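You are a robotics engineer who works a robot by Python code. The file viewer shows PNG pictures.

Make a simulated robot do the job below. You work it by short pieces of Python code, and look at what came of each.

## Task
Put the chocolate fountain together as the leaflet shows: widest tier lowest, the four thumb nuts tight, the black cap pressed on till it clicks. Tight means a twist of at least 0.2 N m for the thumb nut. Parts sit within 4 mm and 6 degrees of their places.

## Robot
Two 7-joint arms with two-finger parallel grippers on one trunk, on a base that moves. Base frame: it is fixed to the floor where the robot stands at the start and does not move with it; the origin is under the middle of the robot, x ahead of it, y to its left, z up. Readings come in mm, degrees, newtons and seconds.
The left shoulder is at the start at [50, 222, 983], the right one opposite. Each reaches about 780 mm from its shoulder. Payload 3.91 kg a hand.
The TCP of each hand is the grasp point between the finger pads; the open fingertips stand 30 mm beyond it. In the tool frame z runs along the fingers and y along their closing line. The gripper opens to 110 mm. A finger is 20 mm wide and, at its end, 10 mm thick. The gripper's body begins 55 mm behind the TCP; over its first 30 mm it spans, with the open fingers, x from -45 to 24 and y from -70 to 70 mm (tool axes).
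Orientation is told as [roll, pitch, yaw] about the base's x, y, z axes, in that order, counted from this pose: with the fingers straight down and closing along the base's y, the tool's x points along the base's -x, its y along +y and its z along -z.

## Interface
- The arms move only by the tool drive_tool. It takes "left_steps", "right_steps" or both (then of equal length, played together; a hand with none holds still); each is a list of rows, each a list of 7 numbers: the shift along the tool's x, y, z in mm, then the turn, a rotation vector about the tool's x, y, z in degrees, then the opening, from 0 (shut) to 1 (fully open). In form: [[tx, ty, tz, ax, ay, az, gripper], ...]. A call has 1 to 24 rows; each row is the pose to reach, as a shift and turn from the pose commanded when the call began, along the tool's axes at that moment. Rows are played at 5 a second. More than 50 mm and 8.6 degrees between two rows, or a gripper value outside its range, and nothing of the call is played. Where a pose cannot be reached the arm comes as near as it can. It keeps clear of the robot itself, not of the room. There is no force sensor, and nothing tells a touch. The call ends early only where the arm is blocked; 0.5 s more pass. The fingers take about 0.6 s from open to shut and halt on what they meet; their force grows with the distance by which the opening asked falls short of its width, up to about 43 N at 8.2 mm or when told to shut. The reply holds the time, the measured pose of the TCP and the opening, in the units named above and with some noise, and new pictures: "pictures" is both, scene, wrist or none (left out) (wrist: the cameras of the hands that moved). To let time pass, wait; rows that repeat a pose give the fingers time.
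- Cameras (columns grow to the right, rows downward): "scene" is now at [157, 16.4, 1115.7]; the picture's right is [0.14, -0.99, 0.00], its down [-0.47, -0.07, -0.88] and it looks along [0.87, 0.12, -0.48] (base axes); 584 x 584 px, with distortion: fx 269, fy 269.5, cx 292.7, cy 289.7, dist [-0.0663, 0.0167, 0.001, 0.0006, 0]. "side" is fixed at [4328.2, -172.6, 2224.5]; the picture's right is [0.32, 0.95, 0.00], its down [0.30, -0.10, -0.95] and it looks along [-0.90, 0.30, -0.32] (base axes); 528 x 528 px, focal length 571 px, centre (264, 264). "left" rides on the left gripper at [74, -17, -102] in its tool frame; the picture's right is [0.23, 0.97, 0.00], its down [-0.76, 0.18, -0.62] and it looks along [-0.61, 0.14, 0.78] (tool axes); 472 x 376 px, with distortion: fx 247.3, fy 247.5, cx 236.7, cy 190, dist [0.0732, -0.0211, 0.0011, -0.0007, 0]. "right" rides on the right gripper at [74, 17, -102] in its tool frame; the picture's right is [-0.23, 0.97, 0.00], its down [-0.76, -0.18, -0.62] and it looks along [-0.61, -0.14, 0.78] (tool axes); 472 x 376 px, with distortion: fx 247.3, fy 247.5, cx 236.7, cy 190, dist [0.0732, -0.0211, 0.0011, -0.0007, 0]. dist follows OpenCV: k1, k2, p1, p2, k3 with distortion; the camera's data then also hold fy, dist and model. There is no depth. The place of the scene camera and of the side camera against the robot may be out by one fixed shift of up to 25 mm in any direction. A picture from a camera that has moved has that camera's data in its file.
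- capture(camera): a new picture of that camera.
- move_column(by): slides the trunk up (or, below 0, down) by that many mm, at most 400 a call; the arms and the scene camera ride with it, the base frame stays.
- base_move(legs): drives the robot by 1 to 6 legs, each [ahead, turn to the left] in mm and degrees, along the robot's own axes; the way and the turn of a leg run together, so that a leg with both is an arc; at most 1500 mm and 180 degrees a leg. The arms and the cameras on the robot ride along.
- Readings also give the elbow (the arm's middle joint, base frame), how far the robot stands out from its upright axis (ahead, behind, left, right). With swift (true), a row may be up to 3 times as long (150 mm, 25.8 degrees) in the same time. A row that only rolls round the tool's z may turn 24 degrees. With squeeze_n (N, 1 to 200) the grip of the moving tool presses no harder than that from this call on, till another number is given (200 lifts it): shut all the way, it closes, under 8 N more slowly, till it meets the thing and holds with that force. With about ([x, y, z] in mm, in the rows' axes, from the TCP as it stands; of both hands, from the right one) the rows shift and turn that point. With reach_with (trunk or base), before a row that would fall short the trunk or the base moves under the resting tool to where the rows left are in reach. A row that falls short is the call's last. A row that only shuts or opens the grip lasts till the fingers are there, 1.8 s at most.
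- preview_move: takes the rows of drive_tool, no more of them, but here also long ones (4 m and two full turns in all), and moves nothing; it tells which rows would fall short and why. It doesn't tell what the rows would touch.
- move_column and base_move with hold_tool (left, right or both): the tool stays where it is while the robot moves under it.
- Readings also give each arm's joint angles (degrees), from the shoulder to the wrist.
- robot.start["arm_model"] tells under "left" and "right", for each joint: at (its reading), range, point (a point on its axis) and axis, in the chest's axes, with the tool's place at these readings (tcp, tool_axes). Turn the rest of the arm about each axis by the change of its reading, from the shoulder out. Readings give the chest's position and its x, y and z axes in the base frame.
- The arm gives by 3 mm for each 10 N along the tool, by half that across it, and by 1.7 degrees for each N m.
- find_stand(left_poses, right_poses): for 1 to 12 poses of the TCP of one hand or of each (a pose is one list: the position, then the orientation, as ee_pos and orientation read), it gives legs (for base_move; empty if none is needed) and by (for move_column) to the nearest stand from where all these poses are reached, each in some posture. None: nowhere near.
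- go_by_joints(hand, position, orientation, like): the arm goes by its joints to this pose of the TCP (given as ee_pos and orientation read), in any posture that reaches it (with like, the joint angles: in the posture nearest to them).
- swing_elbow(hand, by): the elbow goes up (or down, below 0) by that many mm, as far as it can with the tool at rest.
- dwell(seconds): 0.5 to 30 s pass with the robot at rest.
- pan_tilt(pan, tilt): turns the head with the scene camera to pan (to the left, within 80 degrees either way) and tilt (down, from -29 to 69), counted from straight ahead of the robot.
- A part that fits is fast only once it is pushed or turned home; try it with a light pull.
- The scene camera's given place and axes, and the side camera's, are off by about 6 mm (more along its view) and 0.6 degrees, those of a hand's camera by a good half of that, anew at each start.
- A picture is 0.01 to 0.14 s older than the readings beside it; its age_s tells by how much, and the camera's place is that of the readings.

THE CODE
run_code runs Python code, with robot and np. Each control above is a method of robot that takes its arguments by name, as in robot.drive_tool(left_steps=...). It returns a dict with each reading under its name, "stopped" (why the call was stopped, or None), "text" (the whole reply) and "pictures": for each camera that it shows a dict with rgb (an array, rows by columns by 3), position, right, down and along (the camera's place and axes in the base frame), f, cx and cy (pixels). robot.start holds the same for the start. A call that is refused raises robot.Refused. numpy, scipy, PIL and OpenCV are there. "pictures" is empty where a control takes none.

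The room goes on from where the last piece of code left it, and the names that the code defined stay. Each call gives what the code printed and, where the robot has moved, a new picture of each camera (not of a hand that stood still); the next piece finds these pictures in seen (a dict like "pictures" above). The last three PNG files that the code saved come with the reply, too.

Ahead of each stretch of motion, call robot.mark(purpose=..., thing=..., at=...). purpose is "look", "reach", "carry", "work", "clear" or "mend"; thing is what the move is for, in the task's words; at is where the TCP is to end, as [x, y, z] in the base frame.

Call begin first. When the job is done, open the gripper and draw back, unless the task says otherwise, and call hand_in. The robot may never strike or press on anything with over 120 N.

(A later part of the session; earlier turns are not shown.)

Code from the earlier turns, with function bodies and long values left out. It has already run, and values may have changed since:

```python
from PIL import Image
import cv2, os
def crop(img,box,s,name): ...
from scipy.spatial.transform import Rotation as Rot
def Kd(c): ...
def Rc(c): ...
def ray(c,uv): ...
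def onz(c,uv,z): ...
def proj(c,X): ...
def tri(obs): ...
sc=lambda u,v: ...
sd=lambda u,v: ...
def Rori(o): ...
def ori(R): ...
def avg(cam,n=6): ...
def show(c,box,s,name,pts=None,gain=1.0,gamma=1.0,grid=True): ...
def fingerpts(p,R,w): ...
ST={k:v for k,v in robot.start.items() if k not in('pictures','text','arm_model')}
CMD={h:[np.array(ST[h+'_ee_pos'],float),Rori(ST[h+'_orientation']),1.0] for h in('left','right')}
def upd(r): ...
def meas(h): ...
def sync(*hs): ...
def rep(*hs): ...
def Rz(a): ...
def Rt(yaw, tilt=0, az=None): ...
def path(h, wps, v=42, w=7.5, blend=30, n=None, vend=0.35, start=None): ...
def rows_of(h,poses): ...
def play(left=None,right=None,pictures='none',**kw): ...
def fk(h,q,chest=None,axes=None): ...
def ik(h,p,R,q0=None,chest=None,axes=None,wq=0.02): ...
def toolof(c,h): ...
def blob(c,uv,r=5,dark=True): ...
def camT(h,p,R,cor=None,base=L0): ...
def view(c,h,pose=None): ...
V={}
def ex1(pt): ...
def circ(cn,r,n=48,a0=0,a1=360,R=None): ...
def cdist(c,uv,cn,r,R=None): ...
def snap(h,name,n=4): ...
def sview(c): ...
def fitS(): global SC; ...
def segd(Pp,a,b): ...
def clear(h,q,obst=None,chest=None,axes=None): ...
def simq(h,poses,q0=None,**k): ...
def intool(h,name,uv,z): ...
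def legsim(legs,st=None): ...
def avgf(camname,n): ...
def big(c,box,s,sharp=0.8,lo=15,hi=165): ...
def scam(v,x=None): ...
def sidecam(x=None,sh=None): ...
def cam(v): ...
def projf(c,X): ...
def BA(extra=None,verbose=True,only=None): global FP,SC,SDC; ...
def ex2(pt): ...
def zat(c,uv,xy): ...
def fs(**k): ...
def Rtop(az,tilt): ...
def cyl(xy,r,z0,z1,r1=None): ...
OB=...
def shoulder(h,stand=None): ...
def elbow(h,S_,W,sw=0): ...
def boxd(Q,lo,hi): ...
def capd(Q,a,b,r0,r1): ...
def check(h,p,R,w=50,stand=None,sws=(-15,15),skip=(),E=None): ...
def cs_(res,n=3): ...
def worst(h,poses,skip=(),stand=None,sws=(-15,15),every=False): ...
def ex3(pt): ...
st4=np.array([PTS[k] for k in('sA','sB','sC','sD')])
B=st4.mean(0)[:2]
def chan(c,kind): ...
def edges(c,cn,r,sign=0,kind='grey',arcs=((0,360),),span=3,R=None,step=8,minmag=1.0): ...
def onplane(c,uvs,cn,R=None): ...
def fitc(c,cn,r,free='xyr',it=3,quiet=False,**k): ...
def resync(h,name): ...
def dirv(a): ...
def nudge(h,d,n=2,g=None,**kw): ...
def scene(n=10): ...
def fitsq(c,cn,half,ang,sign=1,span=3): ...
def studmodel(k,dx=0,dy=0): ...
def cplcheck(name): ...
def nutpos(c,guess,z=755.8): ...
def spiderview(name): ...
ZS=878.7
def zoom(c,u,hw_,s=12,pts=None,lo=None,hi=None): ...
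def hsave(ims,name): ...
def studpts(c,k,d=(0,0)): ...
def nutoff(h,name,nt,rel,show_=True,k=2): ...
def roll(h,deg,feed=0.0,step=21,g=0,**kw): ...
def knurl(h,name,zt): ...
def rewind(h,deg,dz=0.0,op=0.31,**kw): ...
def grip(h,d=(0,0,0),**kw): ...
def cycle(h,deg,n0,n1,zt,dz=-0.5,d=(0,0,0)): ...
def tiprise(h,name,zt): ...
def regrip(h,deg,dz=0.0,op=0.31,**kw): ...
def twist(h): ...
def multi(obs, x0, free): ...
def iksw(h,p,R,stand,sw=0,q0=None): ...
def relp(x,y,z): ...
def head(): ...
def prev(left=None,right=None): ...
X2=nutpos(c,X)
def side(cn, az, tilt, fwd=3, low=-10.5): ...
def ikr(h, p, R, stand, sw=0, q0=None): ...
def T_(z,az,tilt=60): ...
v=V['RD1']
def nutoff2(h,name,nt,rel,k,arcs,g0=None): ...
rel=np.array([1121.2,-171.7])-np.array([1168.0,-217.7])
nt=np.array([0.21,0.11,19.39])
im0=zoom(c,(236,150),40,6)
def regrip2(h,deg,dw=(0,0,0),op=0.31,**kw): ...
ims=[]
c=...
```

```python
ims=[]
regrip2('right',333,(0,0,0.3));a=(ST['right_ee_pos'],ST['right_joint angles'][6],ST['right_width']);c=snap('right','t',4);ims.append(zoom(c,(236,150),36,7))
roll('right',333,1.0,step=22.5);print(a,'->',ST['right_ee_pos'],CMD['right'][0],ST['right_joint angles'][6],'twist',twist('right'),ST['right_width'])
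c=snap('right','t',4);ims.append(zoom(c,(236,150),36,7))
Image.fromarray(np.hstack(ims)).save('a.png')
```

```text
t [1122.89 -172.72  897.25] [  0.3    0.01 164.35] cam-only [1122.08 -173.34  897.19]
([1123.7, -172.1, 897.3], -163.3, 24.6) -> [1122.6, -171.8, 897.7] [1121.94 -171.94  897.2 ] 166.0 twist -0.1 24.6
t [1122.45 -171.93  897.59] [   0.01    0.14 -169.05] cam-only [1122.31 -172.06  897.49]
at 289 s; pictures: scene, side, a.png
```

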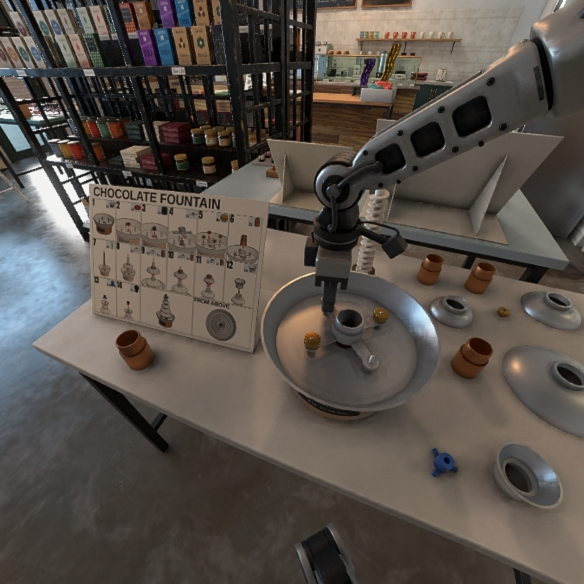

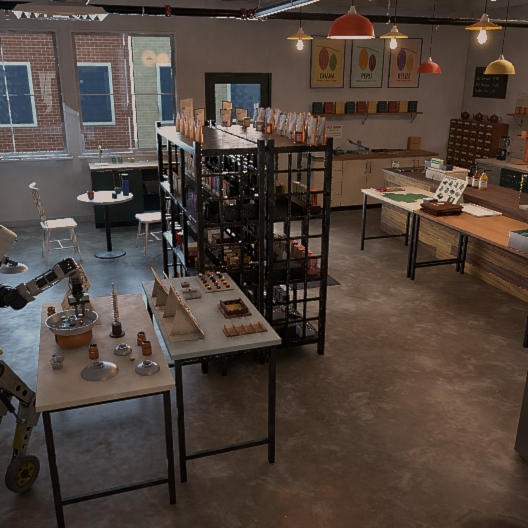

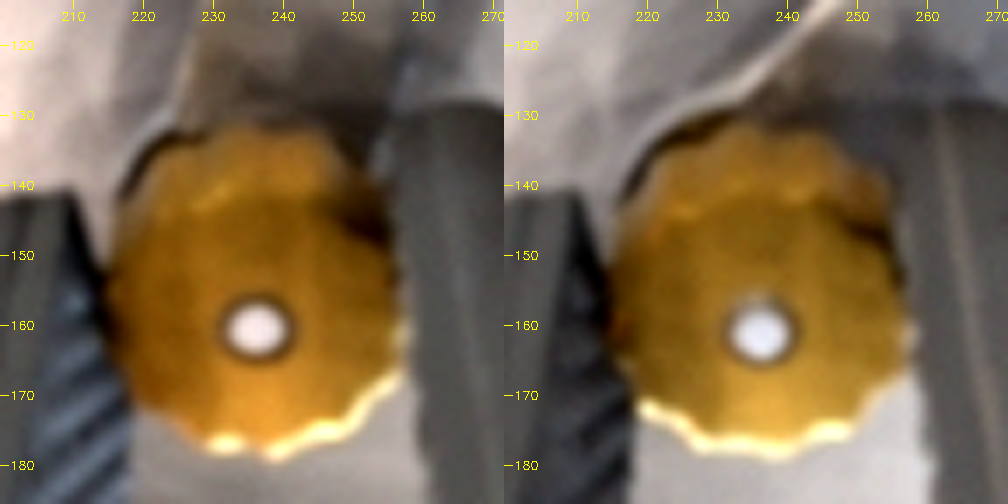

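```python
ims=[]
regrip2('right',185,(0,0,0.2));a=(ST['right_ee_pos'],ST['right_joint angles'][6],ST['right_width'],twist('right'));c=snap('right','t0',8);ims.append(zoom(c,(236,150),36,7))
roll('right',185,0.3,step=17);print(a,'->',ST['right_ee_pos'],CMD['right'][0],ST['right_joint angles'][6],'twist',twist('right'),ST['right_width'])
c=snap('right','t1',8);ims.append(zoom(c,(236,150),36,7))
print('twist by picture poses',np.degrees(Rot.from_matrix(V['t0']['R'].T@V['t1']['R']).as_rotvec()), knurl('right','t0',20),knurl('right','t1',20))
Image.fromarray(np.hstack(ims)).save('a.png')
```

```text
t0 [1122.84 -171.82  896.74] [ 0.18 -0.15 16.38] cam-only [1122.97 -171.94  895.98]
([1122.7, -171.7, 897.5], -15.5, 24.9, 0.4) -> [1123.3, -172.3, 896.6] [1121.94 -171.94  897.1 ] 165.0 twist 0.6 24.9
t1 [1122.87 -172.67  895.71] [  -0.08    0.13 -168.37] cam-only [1122.43 -173.05  894.82]
twist by picture poses [  -0.02    0.17 -175.25] (8.6, 0.17) (25.3, 0.18)
at 295 s; pictures: scene, side, a.png
```

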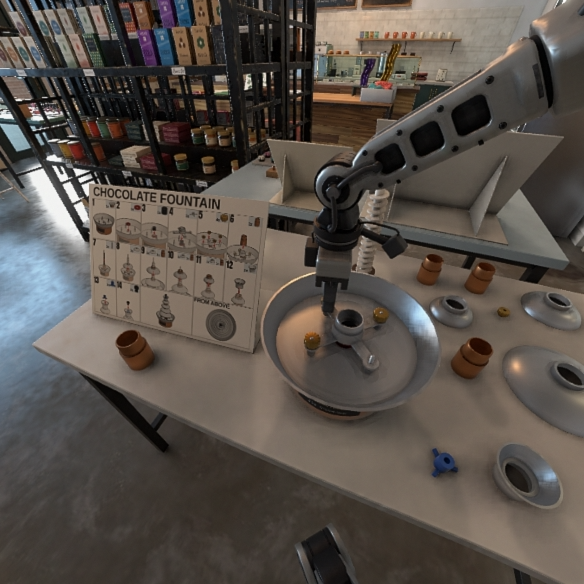

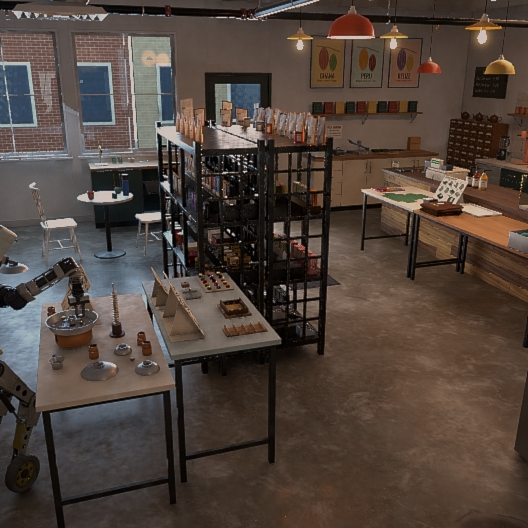

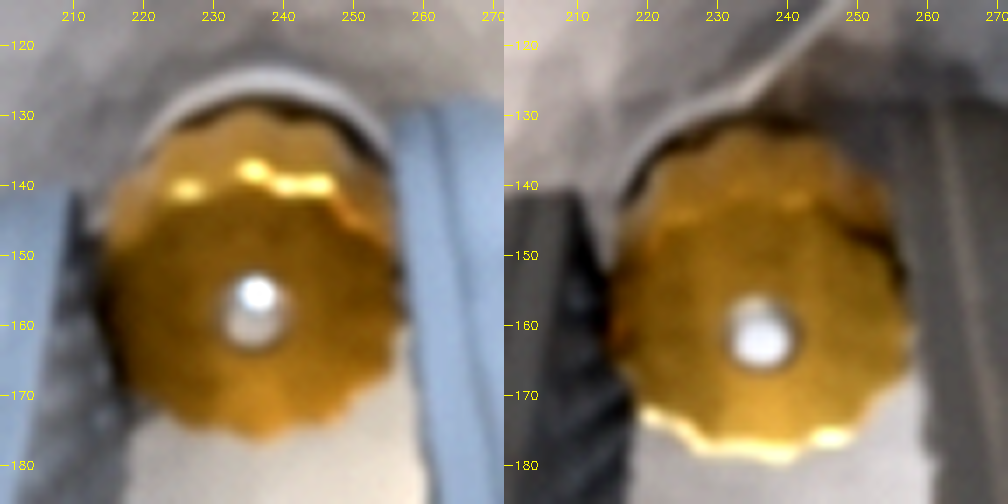

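```python
OB['nuts']=np.r_[OB['nuts'],cyl(st4[3,:2],12.5,862,877)]
print(shoulder('right'))
p0,R0_,_=CMD['right']
Rp=path('right',[(p0+[0,0,45],Rt(-165),0.33),([1230,-130,965],Rt(-110),0.4),([1420,-10,940],Rt(-30),0.4),([1503,62,892],Rt(10),0.4)],v=36,w=14,blend=30)
Rp=[(p0,R0_,0.31)]+Rp
worst('right',Rp,skip=('nuts','studs','spider'),sws=(0,45));print(len(Rp))
r=robot.preview_move(right_steps=rows_of('right',Rp));print(r['text'])
q=None
for p,R,g_ in Rp:
    q,e,J=ik('right',p,R,q);print(p.round(0),q.round(0),round(e,1),J[3].round(0))
```

```text
[1381.11 -470.09 1114.74]
d 375..547 pitch 94 | bowl:fing 29@0 tubeB:fing 70@16 auger:body 82@4 leaf:body 82@1 nutC:fing 106@16
17
every row is in reach
[1122. -172.  897.] [-52. 143.  30. 103. -63.  54. 165.] 0.0 [1357. -206. 1251.]
[1122. -172.  918.] [-49. 142.  31. 103. -62.  57. 162.] 0.0 [1366. -209. 1259.]
[1132. -168.  943.] [-46. 139.  32. 104. -61.  61. 154.] 0.0 [1385. -212. 1264.]
[1158. -158.  950.] [-43. 133.  31. 106. -64.  64. 139.] 0.0 [1417. -210. 1257.]
[1185. -147.  956.] [-40. 127.  30. 107. -67.  68. 123.] 0.0 [1448. -211. 1247.]
[1212. -137.  961.] [-36. 121.  28. 108. -70.  72. 107.] 0.0 [1478. -214. 1234.]
[1240. -123.  963.] [-32. 114.  27. 108. -73.  76.  90.] 0.0 [1506. -219. 1216.]
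[1270. -105.  960.] [-29. 108.  25. 106. -76.  80.  72.] 0.0 [1529. -224. 1194.]
[1300.  -86.  956.] [-26. 102.  23. 104. -80.  85.  54.] 0.0 [1549. -230. 1169.]
[1330.  -67.  952.] [-23.  96.  23. 100. -85.  89.  36.] 0.0 [1564. -236. 1143.]
[1360.  -48.  948.] [-21.  91.  25.  96. -89.  94.  17.] 0.0 [1573. -242. 1119.]
[1390.  -29.  944.] [-20.  87.  27.  90. -93.  96.  -2.] 0.0 [1578. -246. 1103.]
[1419.  -10.  939.] [-20.  86.  28.  84. -95.  97. -22.] 0.0 [1579. -248. 1097.]
[1444.   11.  926.] [-22.  88.  25.  76. -92.  92. -40.] 0.0 [1577. -245. 1106.]
[1469.   32.  912.] [-29.  93.  22.  67. -85.  85. -59.] 0.0 [1568. -238. 1126.]
[1493.   53.  898.] [-43.  99.  24.  56. -73.  78. -80.] 0.0 [1548. -225. 1143.]
[1503.   62.  892.] [-50. 102.  25.  50. -68.  76. -89.] 0.0 [1537. -218. 1145.]
at 295 s; pictures: scene, side
```

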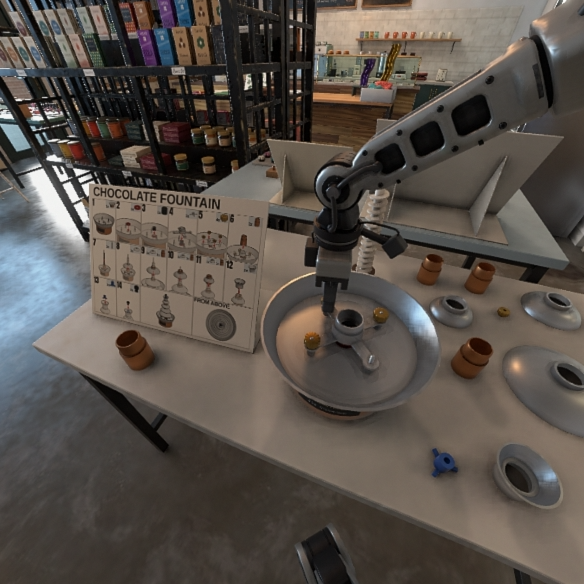

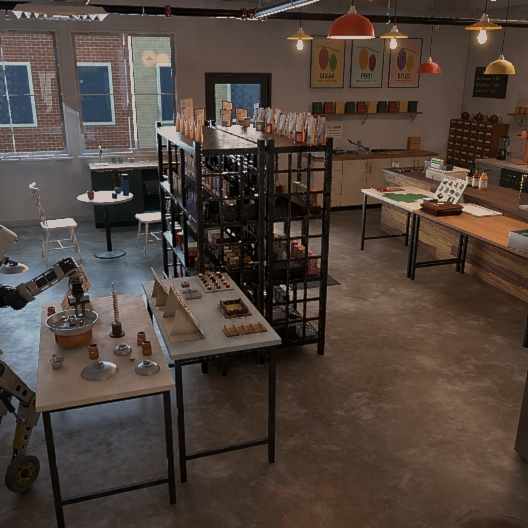

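```python
Rp=path('right',[(p0+[0,0,45],Rt(-163),0.33),([1230,-130,962],Rt(-110),0.4),([1420,-10,935],Rt(-35),0.4),([1503,62,892],Rt(-5),0.4)],v=40,w=7.9,blend=30)
Rp=[(p0,R0_,0.31)]+Rp;print(len(Rp))
robot.mark(purpose='clear',thing='thumb nut',at=[1122,-172,945])
play(right=Rp[:1])
robot.mark(purpose='reach',thing='thumb nut',at=[1506,70,776])
play(right=Rp[1:]);rep('right')
r=upd(robot.move_column(by=-55));sync();CMD['left'][2]=0;CMD['right'][2]=0.4;rep()
c=snap('right','RC1',8);X=nutpos(c,(1506,70))
show(c,(136,20,336,220),5,'a.png',proj(c,np.r_[circ(X,12.5,16),circ(X,3.15,8)]),gamma=0.7)
```

```text
24
right pos [1503.5, 64.0, 890.2] ori [0.0, 0.3, -4.9] w 43.9 | cmd [1503.   62.  892.] [ 0.  0. -5.] 
    q [-47.1, 103.7, 17.4, 49.9, -62.0, 73.6, -75.8] elb [1529.5, -215.2, 1151.5]
t 300.6 base [1266.6, -662.1, 136.0] chest [1262.7, -664.3, 1114.5] out [486.0, 293.0, 573.0, 749.0]
left pos [751.8, -541.2, 1067.5] ori [-0.2, 59.9, -50.8] w 52.0 | cmd [ 751.8 -541.2 1067.5] [ -0.2  59.9 -50.8] 
    q [104.8, 78.4, -80.6, 133.6, 61.7, -67.1, -124.8] elb [820.0, -939.3, 1081.1]
right pos [1502.4, 63.1, 836.4] ori [0.0, 0.2, -5.0] w 43.9 | cmd [1502.4   63.1  836.4] [-0.   0.2 -5. ] 
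    q [-46.5, 103.4, 17.8, 50.2, -63.1, 74.1, -75.4] elb [1532.2, -215.0, 1094.0]
t 301.8 base [1266.6, -662.1, 136.0] chest [1261.5, -663.2, 1056.9] out [486.0, 293.0, 573.0, 748.0]
RC1 [1503.07   63.76  835.99] [ 0.06  0.17 -4.97] cam-only [1503.73   64.42  835.59]
circle [1507.74   69.82  755.8 ] r 3.11 n 24 rms 0.17
at 302 s; pictures: scene, right, left, side, a.png
```

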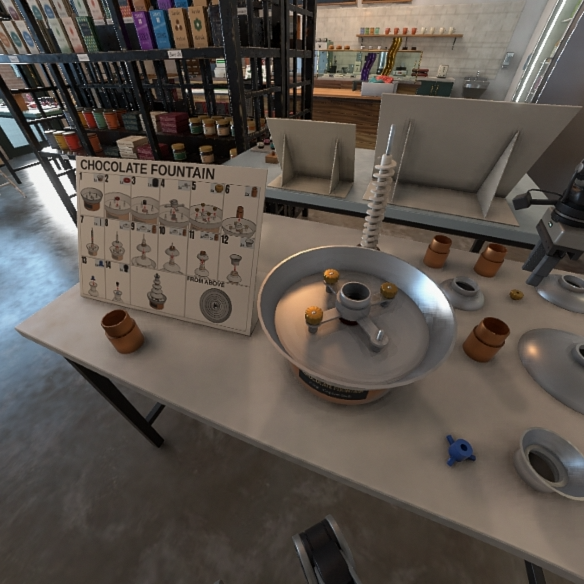

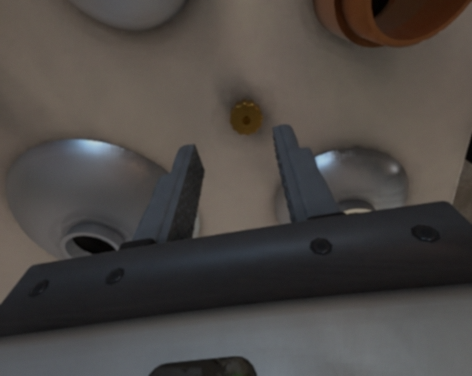

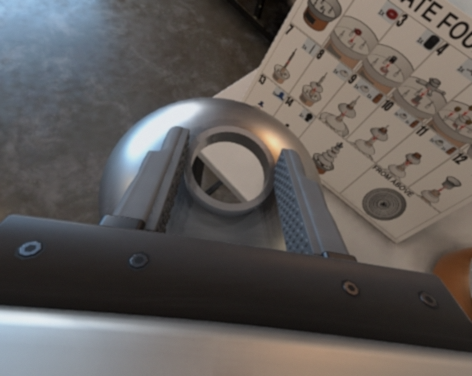

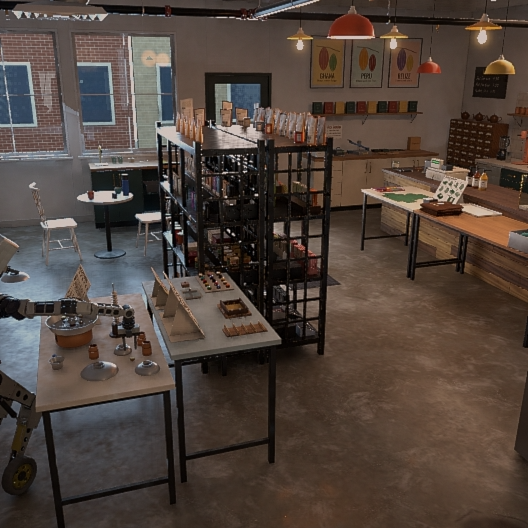

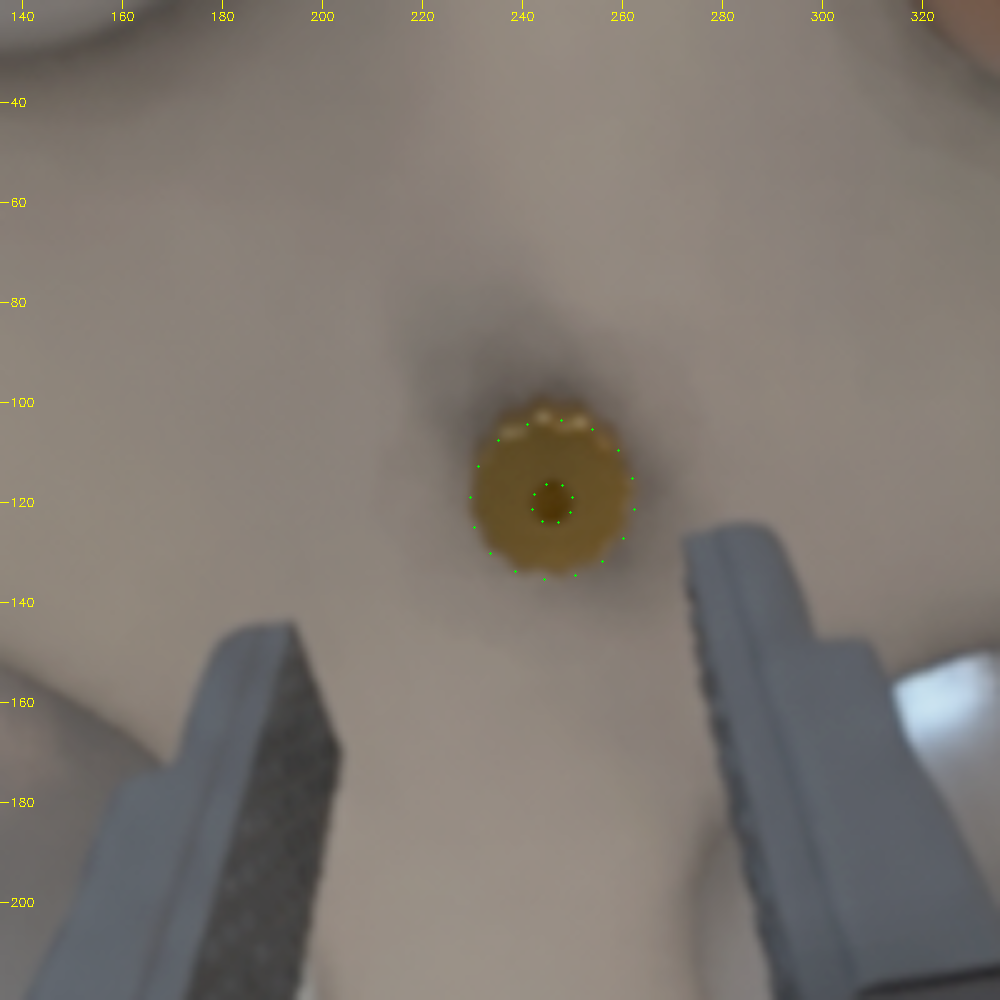

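```python
resync('right','RC1')
Rp=path('right',[([X[0]-0.3,X[1],803],Rt(0),0.4),([X[0]-0.3,X[1],775.8],Rt(0),0.4)],v=25,blend=10)
worst('right',Rp,skip=('nutC',));r=prev(right=Rp);assert 'every row' in r['text']
play(right=Rp);rep('right')
c=snap('right','RC2',8);X2=nutpos(c,X);v=V['RC2'];d_=v['R'].T@(X2-v['p']);print('nut in tool',d_)
show(c,(156,70,316,230),5,'a.png',proj(c,np.r_[circ(X2,12.5,16),circ(X2,3.15,8)]),gamma=0.7)
```

```text
d 551..561 pitch 91 | tubeB:body 24@3 tubeB:fing 42@1 mid:fing 54@3 big:fing 59@3 small:fing 72@3
PREVIEW right hand would fall short: row 4 (row 4: joint 1 at its end (1 is at the shoulder); short by 3.0 mm and 0.0 degrees; another posture of the arm reaches the last pose; with reach_with the robot looks for a place from which the rows are in reach)
Traceback (most recent call last):
  File "code126", line 3, in <module>
    worst('right',Rp,skip=('nutC',));r=prev(right=Rp);assert 'every row' in r['text']
                                                             ^^^^^^^^^^^^^^^^^^^^^^^^
AssertionError
at 302 s; pictures: scene, side
```

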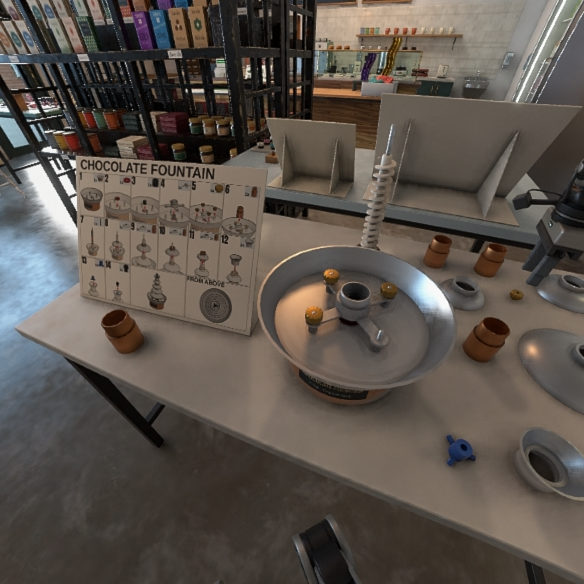

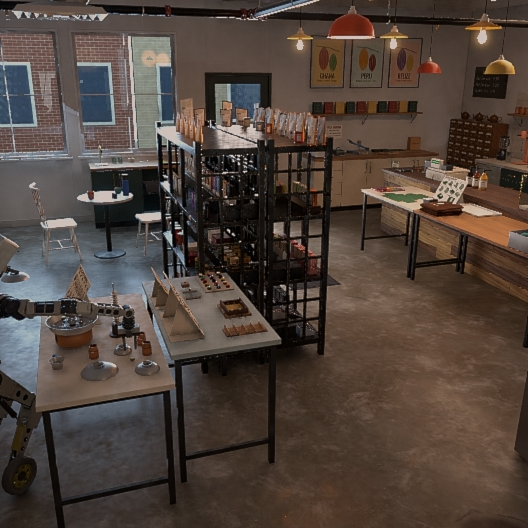

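```python
r=upd(robot.move_column(by=-30));sync();CMD['left'][2]=0;CMD['right'][2]=0.4
c=snap('right','RC1b',8);X=nutpos(c,X);resync('right','RC1b')
Rp=path('right',[([X[0],X[1],792],Rt(-3),0.4),([X[0],X[1],775.8],Rt(-3),0.4)],v=18,blend=8)
worst('right',Rp,skip=('nutC',));r=prev(right=Rp);assert 'every row' in r['text']
play(right=Rp);rep('right')
c=snap('right','RC2',8);X2=nutpos(c,X);v=V['RC2'];d_=v['R'].T@(X2-v['p']);print('nut in tool',d_)
show(c,(156,70,316,230),5,'a.png',proj(c,np.r_[circ(X2,12.5,16),circ(X2,3.15,8)]),gamma=0.7)
```

```text
RC1b [1503.61   63.75  805.06] [ 0.03  0.2  -4.97] cam-only [1503.31   63.91  805.13]
circle [1507.67   69.92  755.8 ] r 3.12 n 24 rms 0.04
d 552..557 pitch 91 | tubeB:body 25@2 mid:fing 52@2 big:fing 60@2 small:fing 70@2 tubeA:cam 87@2
PREVIEW every row is in reach
right pos [1508.1, 71.0, 775.0] ori [-0.3, -0.1, -3.1] w 43.9 | cmd [1507.67   69.92  775.8 ] [ 0.  0. -3.] 
    q [-63.6, 106.5, 23.6, 43.3, -53.2, 69.6, -82.5] elb [1512.0, -202.9, 1057.3]
t 303.8 base [1266.6, -662.1, 136.0] chest [1263.2, -663.2, 1030.8] out [486.0, 293.0, 573.0, 756.0]
RC2 [1508.39   70.83  775.19] [-0.32 -0.01 -3.09] cam-only [1508.69   70.65  775.39]
circle [1508.34   70.18  755.8 ] r 3.13 n 24 rms 0.04
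nut in tool [ 0.02 -0.55 19.4 ]
at 304 s; pictures: scene, right, left, side, a.png
```

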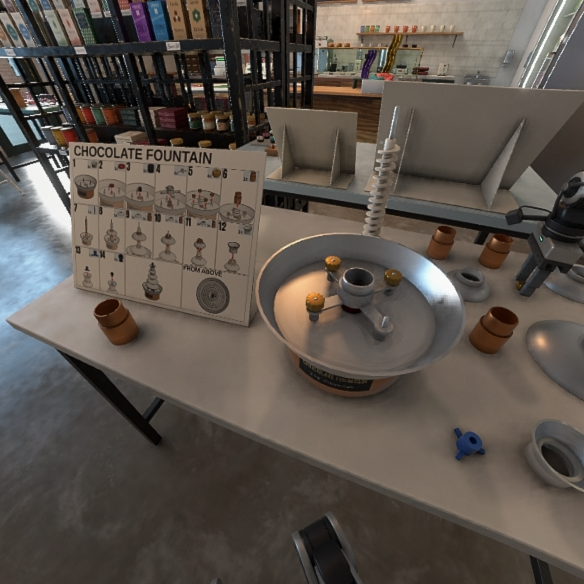

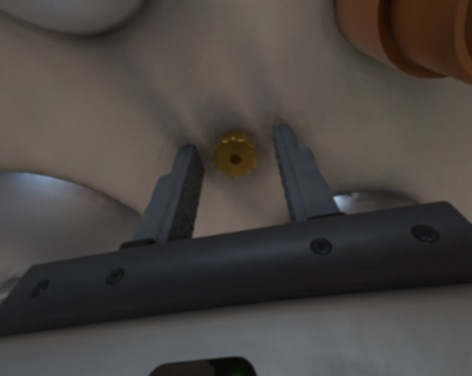

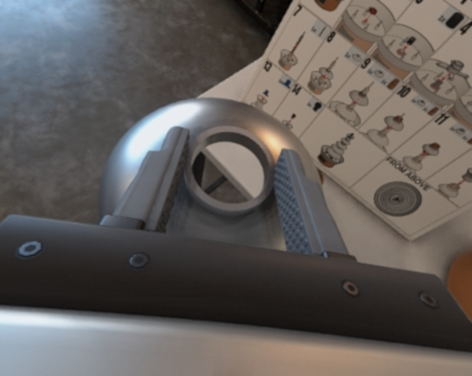

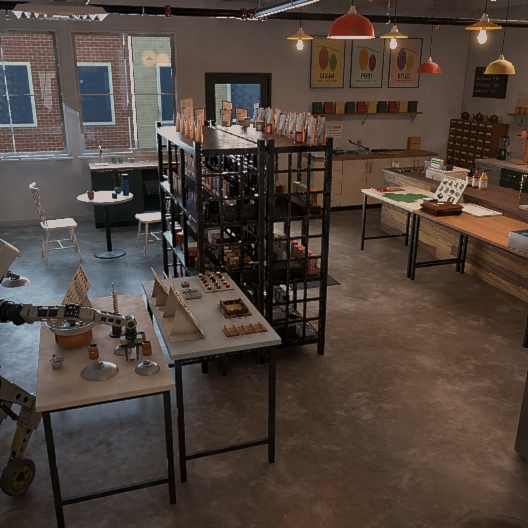

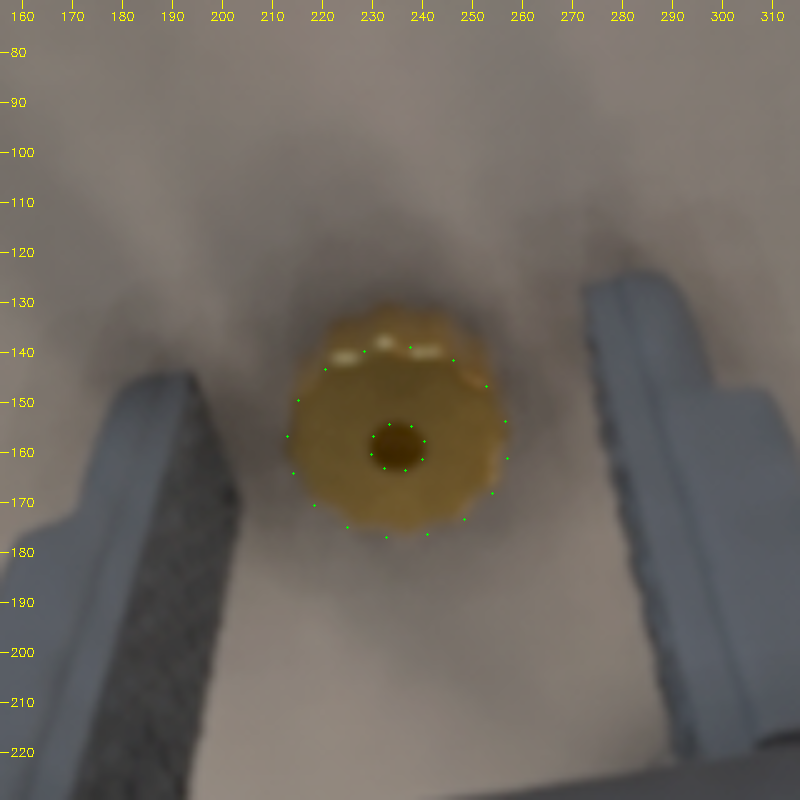

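```python
grip('right',(0,0,0));print(ST['right_width'])
c=snap('right','RC3',8);X3=nutpos(c,X2);v=V['RC3'];nt=v['R'].T@(X3-v['p']);print('nut in tool',nt)
assert 20<ST['right_width']<27
robot.mark(purpose='carry',thing='thumb nut',at=[1216,-265,896])
r=upd(robot.move_column(by=85));sync();CMD['left'][2]=0;CMD['right'][2]=0;rep('right');del OB['nutC']
k=1
Rp=path('right',[([1450,-10,915],Rt(30),0),([1290,-215,962],Rt(130),0),([*st4[k,:2],940.5],Rt(165),0)],v=36,w=7.9,blend=30)
worst('right',Rp,skip=('nuts','studs','spider'),sws=(0,45));r=prev(right=Rp);print(len(Rp))
q=None
for p,R,g_ in Rp[::3]+Rp[-1:]:
    q,e,J=ik('right',p,R,q);print(p.round(0),q.round(0),round(e,1),J[3].round(0))
```

```text
23.8
RC3 [1508.18   70.95  775.38] [-0.31  0.   -3.09] cam-only [1508.47   70.8   775.56]
circle [1508.49   70.85  755.8 ] r 3.09 n 24 rms 0.02
nut in tool [-0.31  0.02 19.58]
right pos [1507.9, 69.5, 860.2] ori [-0.3, -0.1, -3.1] w 23.8 | cmd [1507.9   69.5  860.2] [-0.3 -0.1 -3.1] 
    q [-63.0, 106.6, 22.9, 43.6, -53.0, 69.4, -82.4] elb [1513.2, -202.2, 1142.8]
t 305.9 base [1266.6, -662.1, 136.0] chest [1262.3, -663.2, 1116.4] out [487.0, 293.0, 573.0, 756.0]
d 262..545 pitch 93 | bowl:fing 39@13 tubeB:fing 67@0 tubeC:fing 87@7 small:fing 95@2 mid:fing 114@0
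PREVIEW every row is in reach
23
[1500.   58.  868.] [-52. 103.  20.  52. -62.  71. -81.] 0.0 [1532. -214. 1146.]
[1460.    3.  906.] [-11. 113. -24.  78. -57.  63. -91.] 0.0 [1546. -243. 1219.]
[1422.  -46.  923.] [  -1.  119.  -31.   95.  -60.   60. -103.] 0.0 [1552. -264. 1250.]
[1386.  -93.  934.] [   4.  121.  -30.  108.  -64.   59. -114.] 0.0 [1556. -278. 1264.]
[1349. -140.  945.] [   6.  123.  -26.  119.  -67.   60. -124.] 0.0 [1558. -285. 1270.]
[1312. -187.  955.] [   5.  122.  -17.  128.  -69.   63. -133.] 0.0 [1554. -281. 1271.]
[1271. -228.  956.] [  -7.  124.   -1.  134.  -70.   62. -143.] 0.0 [1526. -264. 1278.]
[1223. -261.  942.] [ -24.  132.   15.  135.  -70.   55. -153.] 0.0 [1461. -243. 1294.]
[1216. -265.  941.] [ -26.  133.   17.  135.  -70.   54. -155.] 0.0 [1452. -241. 1295.]
at 306 s; pictures: scene, right, left, side
```

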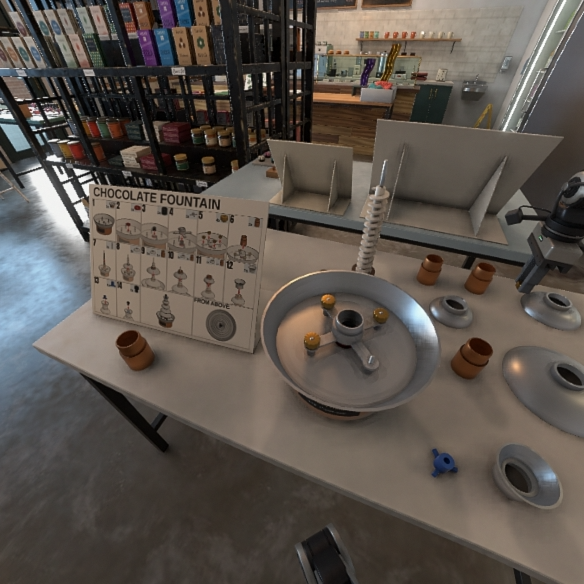

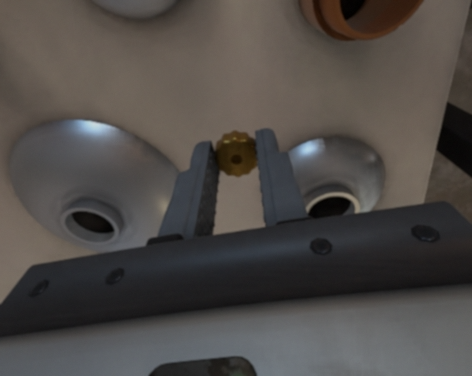

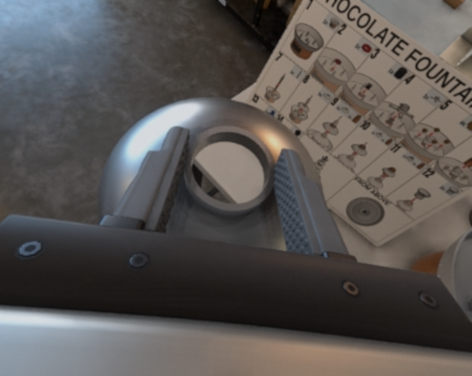

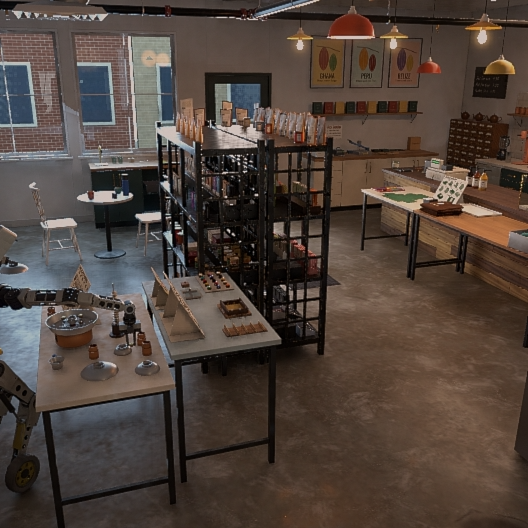

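```python
play(right=Rp);rep('right')
c=snap('right','RE1',12);v=V['RE1']
hb,rh,E=fitc(c,[*B,891.7],19.5,sign=1,span=4,free='xy');hb,rh,E=fitc(c,hb,19.5,sign=1,span=2,free='xy')
n_=fitc(c,v['p']+v['R']@nt,3.15,sign=1,span=3,step=15,quiet=True)[0];print('nut in tool',v['R'].T@(n_-v['p']))
u=proj(c,[[*st4[k,:2],ZS]]);print(u)
Image.fromarray(np.hstack([zoom(c,u-[0,4],22,16),zoom(c,u-[0,4],22,16,studpts(c,k,hb[:2]-B))])).save('a.png')
```

```text
right pos [1215.5, -265.7, 941.8] ori [-0.2, -0.2, 165.1] w 23.8 | cmd [1216.09 -265.02  940.5 ] [  0.   0. 165.] 
    q [-39.0, 117.2, 36.9, 135.0, -78.8, 71.6, -149.0] elb [1487.4, -208.3, 1220.2]
t 311.0 base [1266.6, -662.1, 136.0] chest [1262.3, -664.0, 1114.8] out [487.0, 293.0, 573.0, 552.0]
RE1 [1215.89 -266.05  942.58] [ -0.18  -0.14 165.09] cam-only [1216.29 -266.41  943.36]
circle [1167.56 -216.19  891.7 ] r 19.50 n 36 rms 1.33
circle [1167.65 -216.33  891.7 ] r 19.50 n 30 rms 0.53
nut in tool [-0.21  0.03 19.58]
[235.15 125.77]
at 311 s; pictures: scene, right, side, a.png
```

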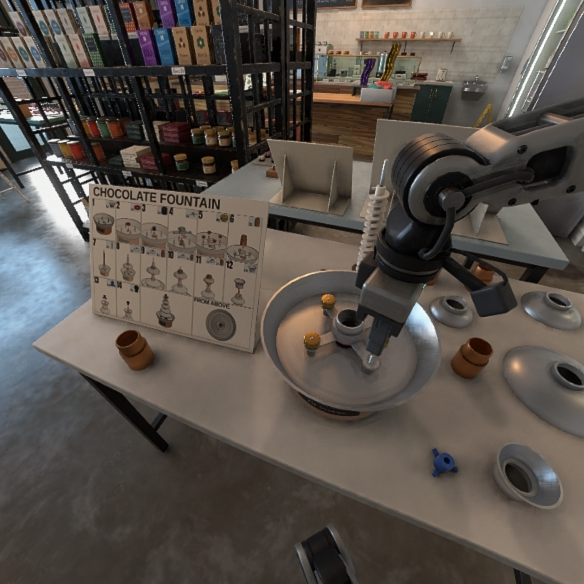

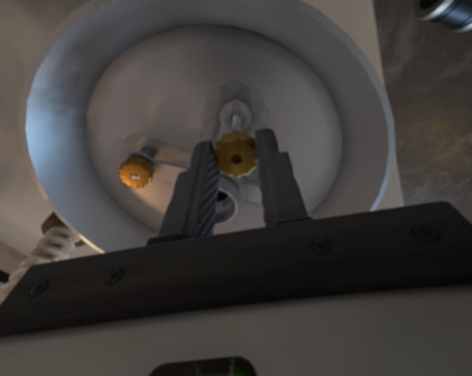

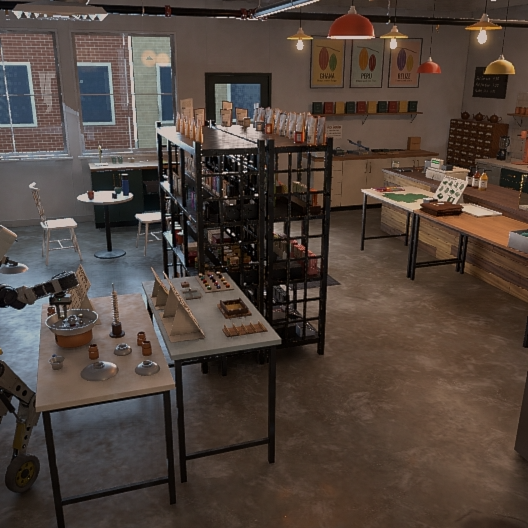

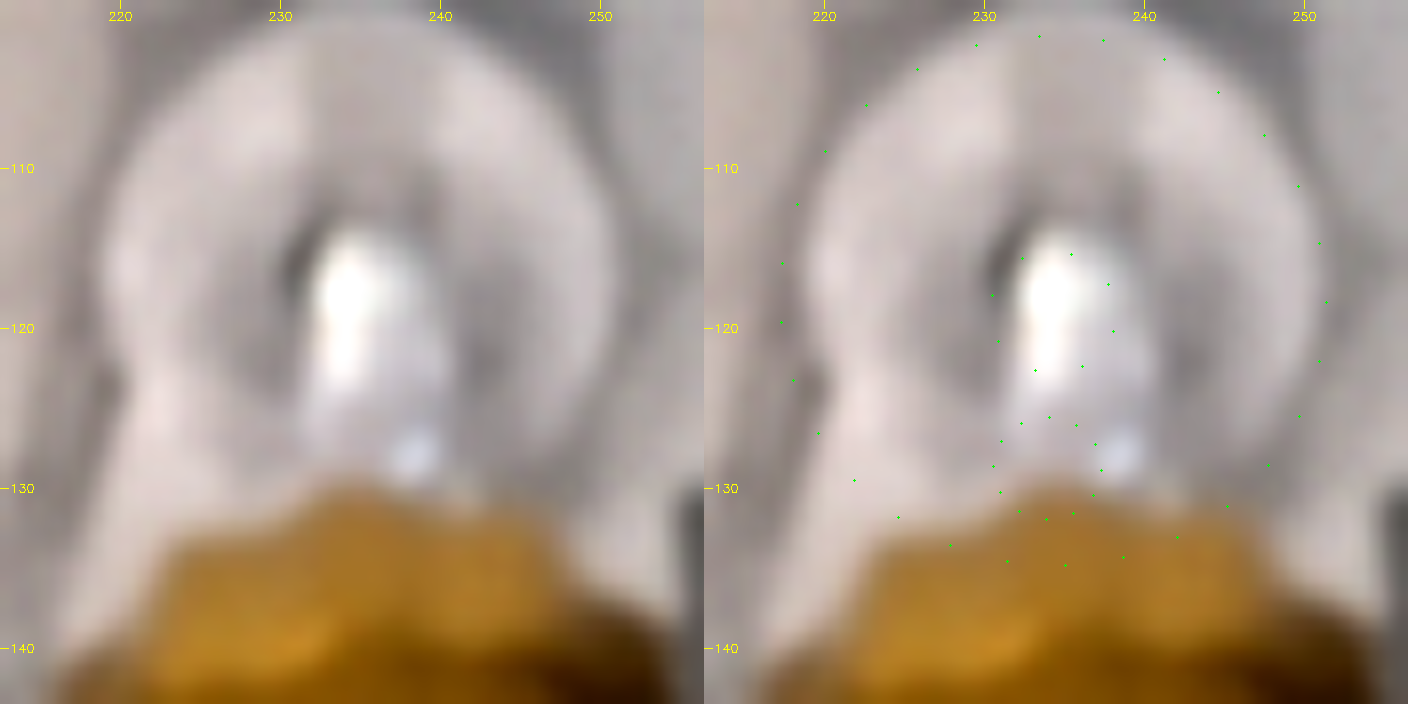

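```python
pl,rp,Ep=fitc(c,[*st4[k,:2],861.7],12.3,sign=-1,span=2.5,free='xyr',arcs=((-110,85),),step=5,minmag=0.4)
sb=onz(c,(235.8,117.2),861.7);stp=onz(c,(235.9,126.3),ZS);print(sb,stp)
rel=(sb[:2]+stp[:2])/2-pl[:2];print('rel',rel)
nt=np.array([-0.21,0.03,19.58]);nb_=v['p']+v['R']@(nt+[0,0,14.3]);off=pl[:2]+rel-nb_[:2];print('nut bottom',nb_,'off',off)
Image.fromarray(zoom(c,u-[0,4],22,16,np.r_[studpts(c,k,pl[:2]+rel-st4[k,:2])[:12],proj(c,circ(pl,rp,30)),proj(c,circ([*(pl[:2]+rel),861.7],3,10))])).save('a.png')
```

```text
circle [1216.07 -264.55  861.7 ] r 11.89 n 39 rms 0.37
[1215.25 -264.9   861.7 ] [1215.5 -265.3  878.7]
rel [-0.7  -0.55]
nut bottom [1215.63 -265.9   908.7 ] off [-0.26  0.8 ]
at 311 s; pictures: a.png
```

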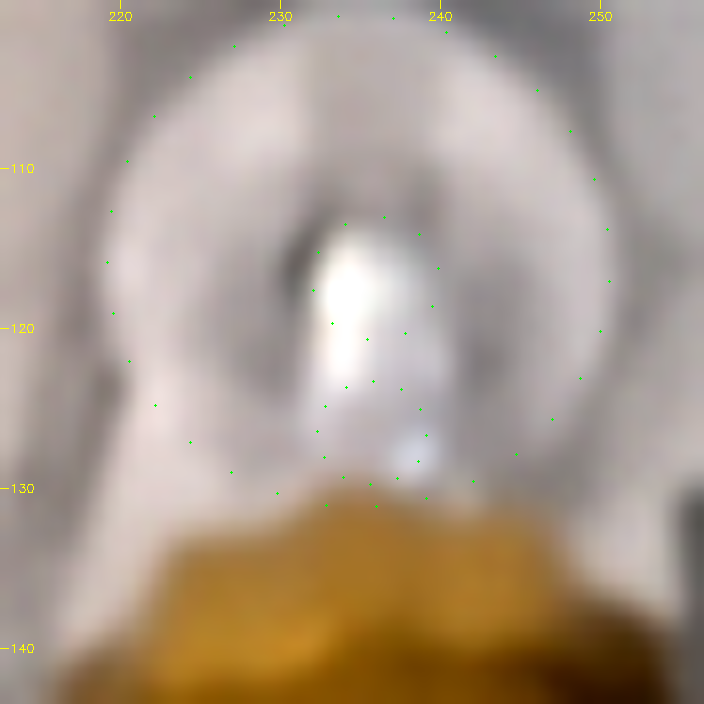

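```python
resync('right','RE1');p0=CMD['right'][0]
play(right=path('right',[(p0+[-0.2,0.6,-27.2],Rt(180),0)],v=14));rep('right')
def nutoff3(h,name,nt,rel,g0,rp):
    c=snap(h,name,12);v=V[name];nb_=v['p']+v['R']@(nt+[0,0,14.3])
    pl=fitc(c,g0,rp,sign=-1,span=2.5,free='xy',arcs=((-75,70),),step=5,minmag=0.4)[0]
    off=pl[:2]+rel-nb_[:2];print('nut bottom',nb_,'offset to go',off)
    n_=fitc(c,v['p']+v['R']@nt,3.15,sign=1,span=3,step=15,quiet=True)[0];print('nut in tool',v['R'].T@(n_-v['p']))
    Image.fromarray(zoom(c,(236,145),42,10,proj(c,np.r_[circ(pl,rp,30),circ([*(pl[:2]+rel),861.7],3,10)]))).save('a.png')
    return off,nb_
off,nb_=nutoff3('right','RE2',nt,rel,pl,rp)
```

```text
right pos [1215.4, -265.5, 912.6] ori [0.0, 0.0, -179.8] w 23.8 | cmd [1215.69 -265.45  915.38] [  0.   0. 180.] 
    q [-44.0, 118.2, 35.2, 134.8, -84.0, 67.4, -162.5] elb [1477.6, -205.0, 1211.7]
t 312.1 base [1266.6, -662.1, 136.0] chest [1262.5, -664.0, 1114.8] out [487.0, 293.0, 573.0, 550.0]
RE2 [1215.55 -265.88  913.03] [  -0.     -0.06 -179.76] cam-only [1215.71 -266.25  913.45]
circle [1217.36 -265.13  861.7 ] r 11.89 n 29 rms 0.21
nut bottom [1215.31 -265.91  879.15] offset to go [1.36 0.22]
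nut in tool [-0.23  0.04 19.58]
at 312 s; pictures: scene, right, side, a.png
```

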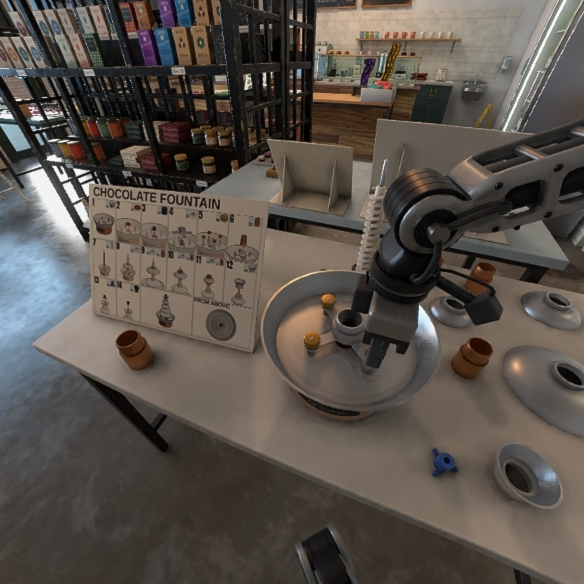

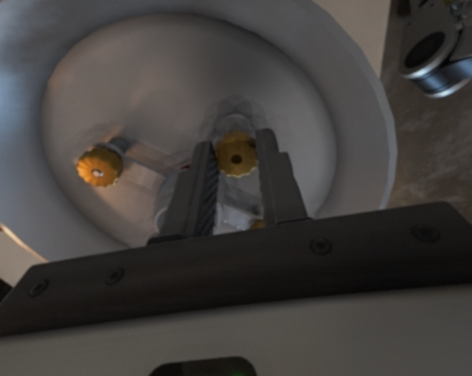

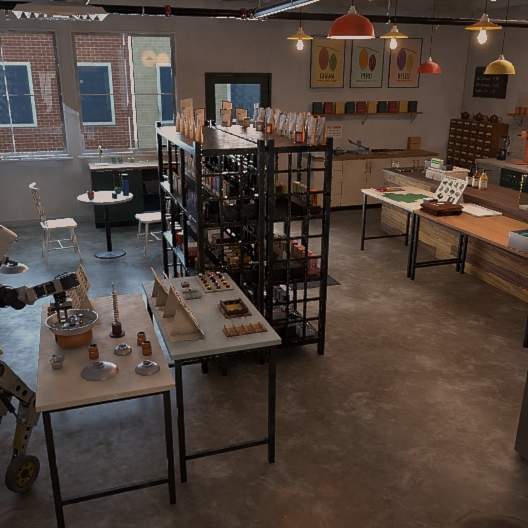

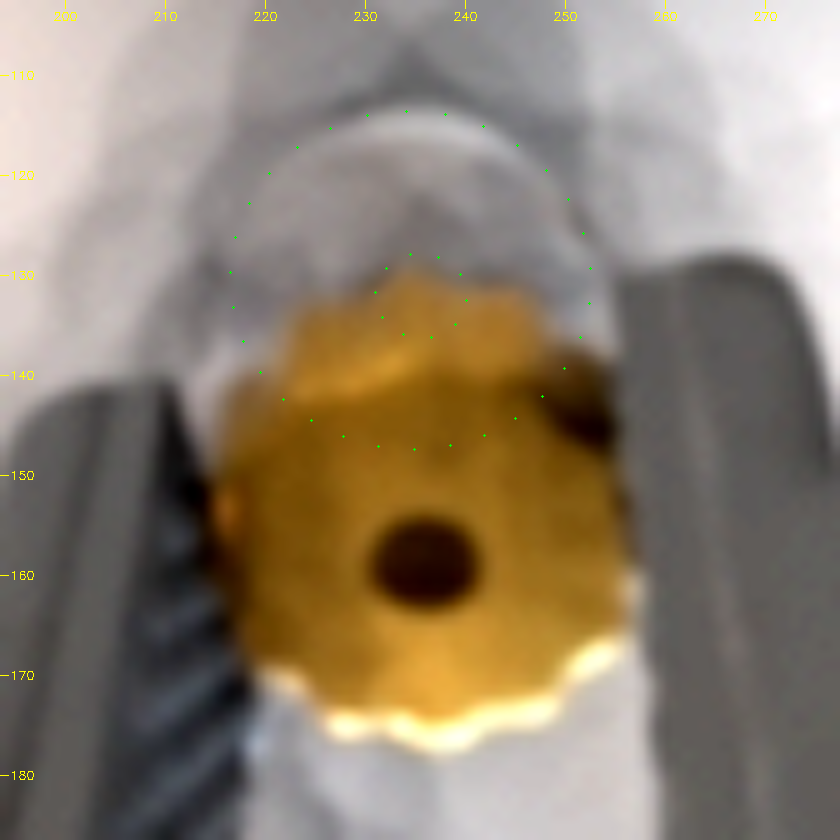

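```python
res={}
for nm in('RE1','RE2'):
    c=cam(V[nm])
    a=fitc(c,[*B,880],148,sign=0,span=4,free='xyr',arcs=((-100,-55),(5,85)),step=3)
    f_=fitc(c,[*B,841.5],112,sign=0,span=6,free='xyr',arcs=((-100,60),),step=3)
    u=proj(c,[[*st4[2,:2],ZS]]);g_=cv2.GaussianBlur(c['rgb'][...,2].astype(float),(0,0),1.5);y0,x0=int(u[1])-7,int(u[0])-7;sub=g_[y0:y0+15,x0:x0+15];w_=np.clip(sub-(sub.max()+np.median(sub))/2,0,None)
    uu=(x0+(w_.sum(0)@np.arange(15))/w_.sum(),y0+(w_.sum(1)@np.arange(15))/w_.sum());print(nm,'tip C',uu,onz(c,uu,ZS))
    res[nm]=(a,f_,uu)
show(c,(0,0,472,260),2.5,'a.png',np.r_[a[2],f_[2],[uu]])
```

```text
circle [1166.78 -219.72  880.  ] r 144.88 n 20 rms 1.12
circle [1168.66 -214.12  841.5 ] r 114.95 n 33 rms 1.61
RE1 tip C (np.float64(135.0916661524157), np.float64(177.10328012723892)) [1214.76 -171.98  878.7 ]
circle [1172.99 -238.85  880.  ] r 129.98 n 7 rms 0.74
circle [1171.98 -216.34  841.5 ] r 112.28 n 37 rms 1.20
RE2 tip C (np.float64(97.46247961475166), np.float64(173.57779531300014)) [1215.36 -172.89  878.7 ]
at 312 s; pictures: a.png
```

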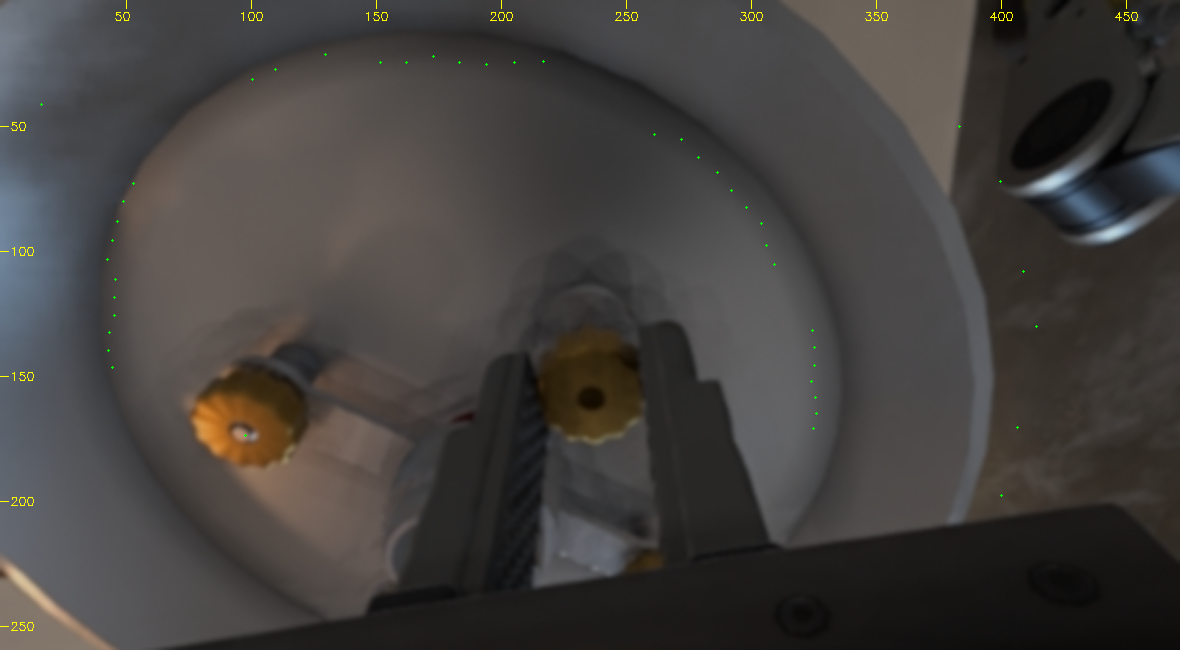

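```python
p0,R0_,_=CMD['right']
play(right=[(p0+[0.8,0.2,0],R0_,0),(p0+[0.8,0.2,-2.5],R0_,0),(p0+[0.8,0.2,-5.5],R0_,0)])
off,nb_=nutoff3('right','RE3',nt,rel,pl,rp);print('cmd z',CMD['right'][0][2],ST['right_ee_pos'])
```

```text
RE3 [1215.44 -265.04  908.54] [  -0.04   -0.33 -179.9 ] cam-only [1215.49 -265.28  907.97]
circle [1216.25 -264.92  861.7 ] r 11.89 n 24 rms 0.10
nut bottom [1215.04 -265.05  874.66] offset to go [ 0.52 -0.42]
nut in tool [-0.26  0.02 19.58]
cmd z 909.8821443281017 [1215.4, -264.8, 909.1]
at 313 s; pictures: scene, right, side, a.png
```

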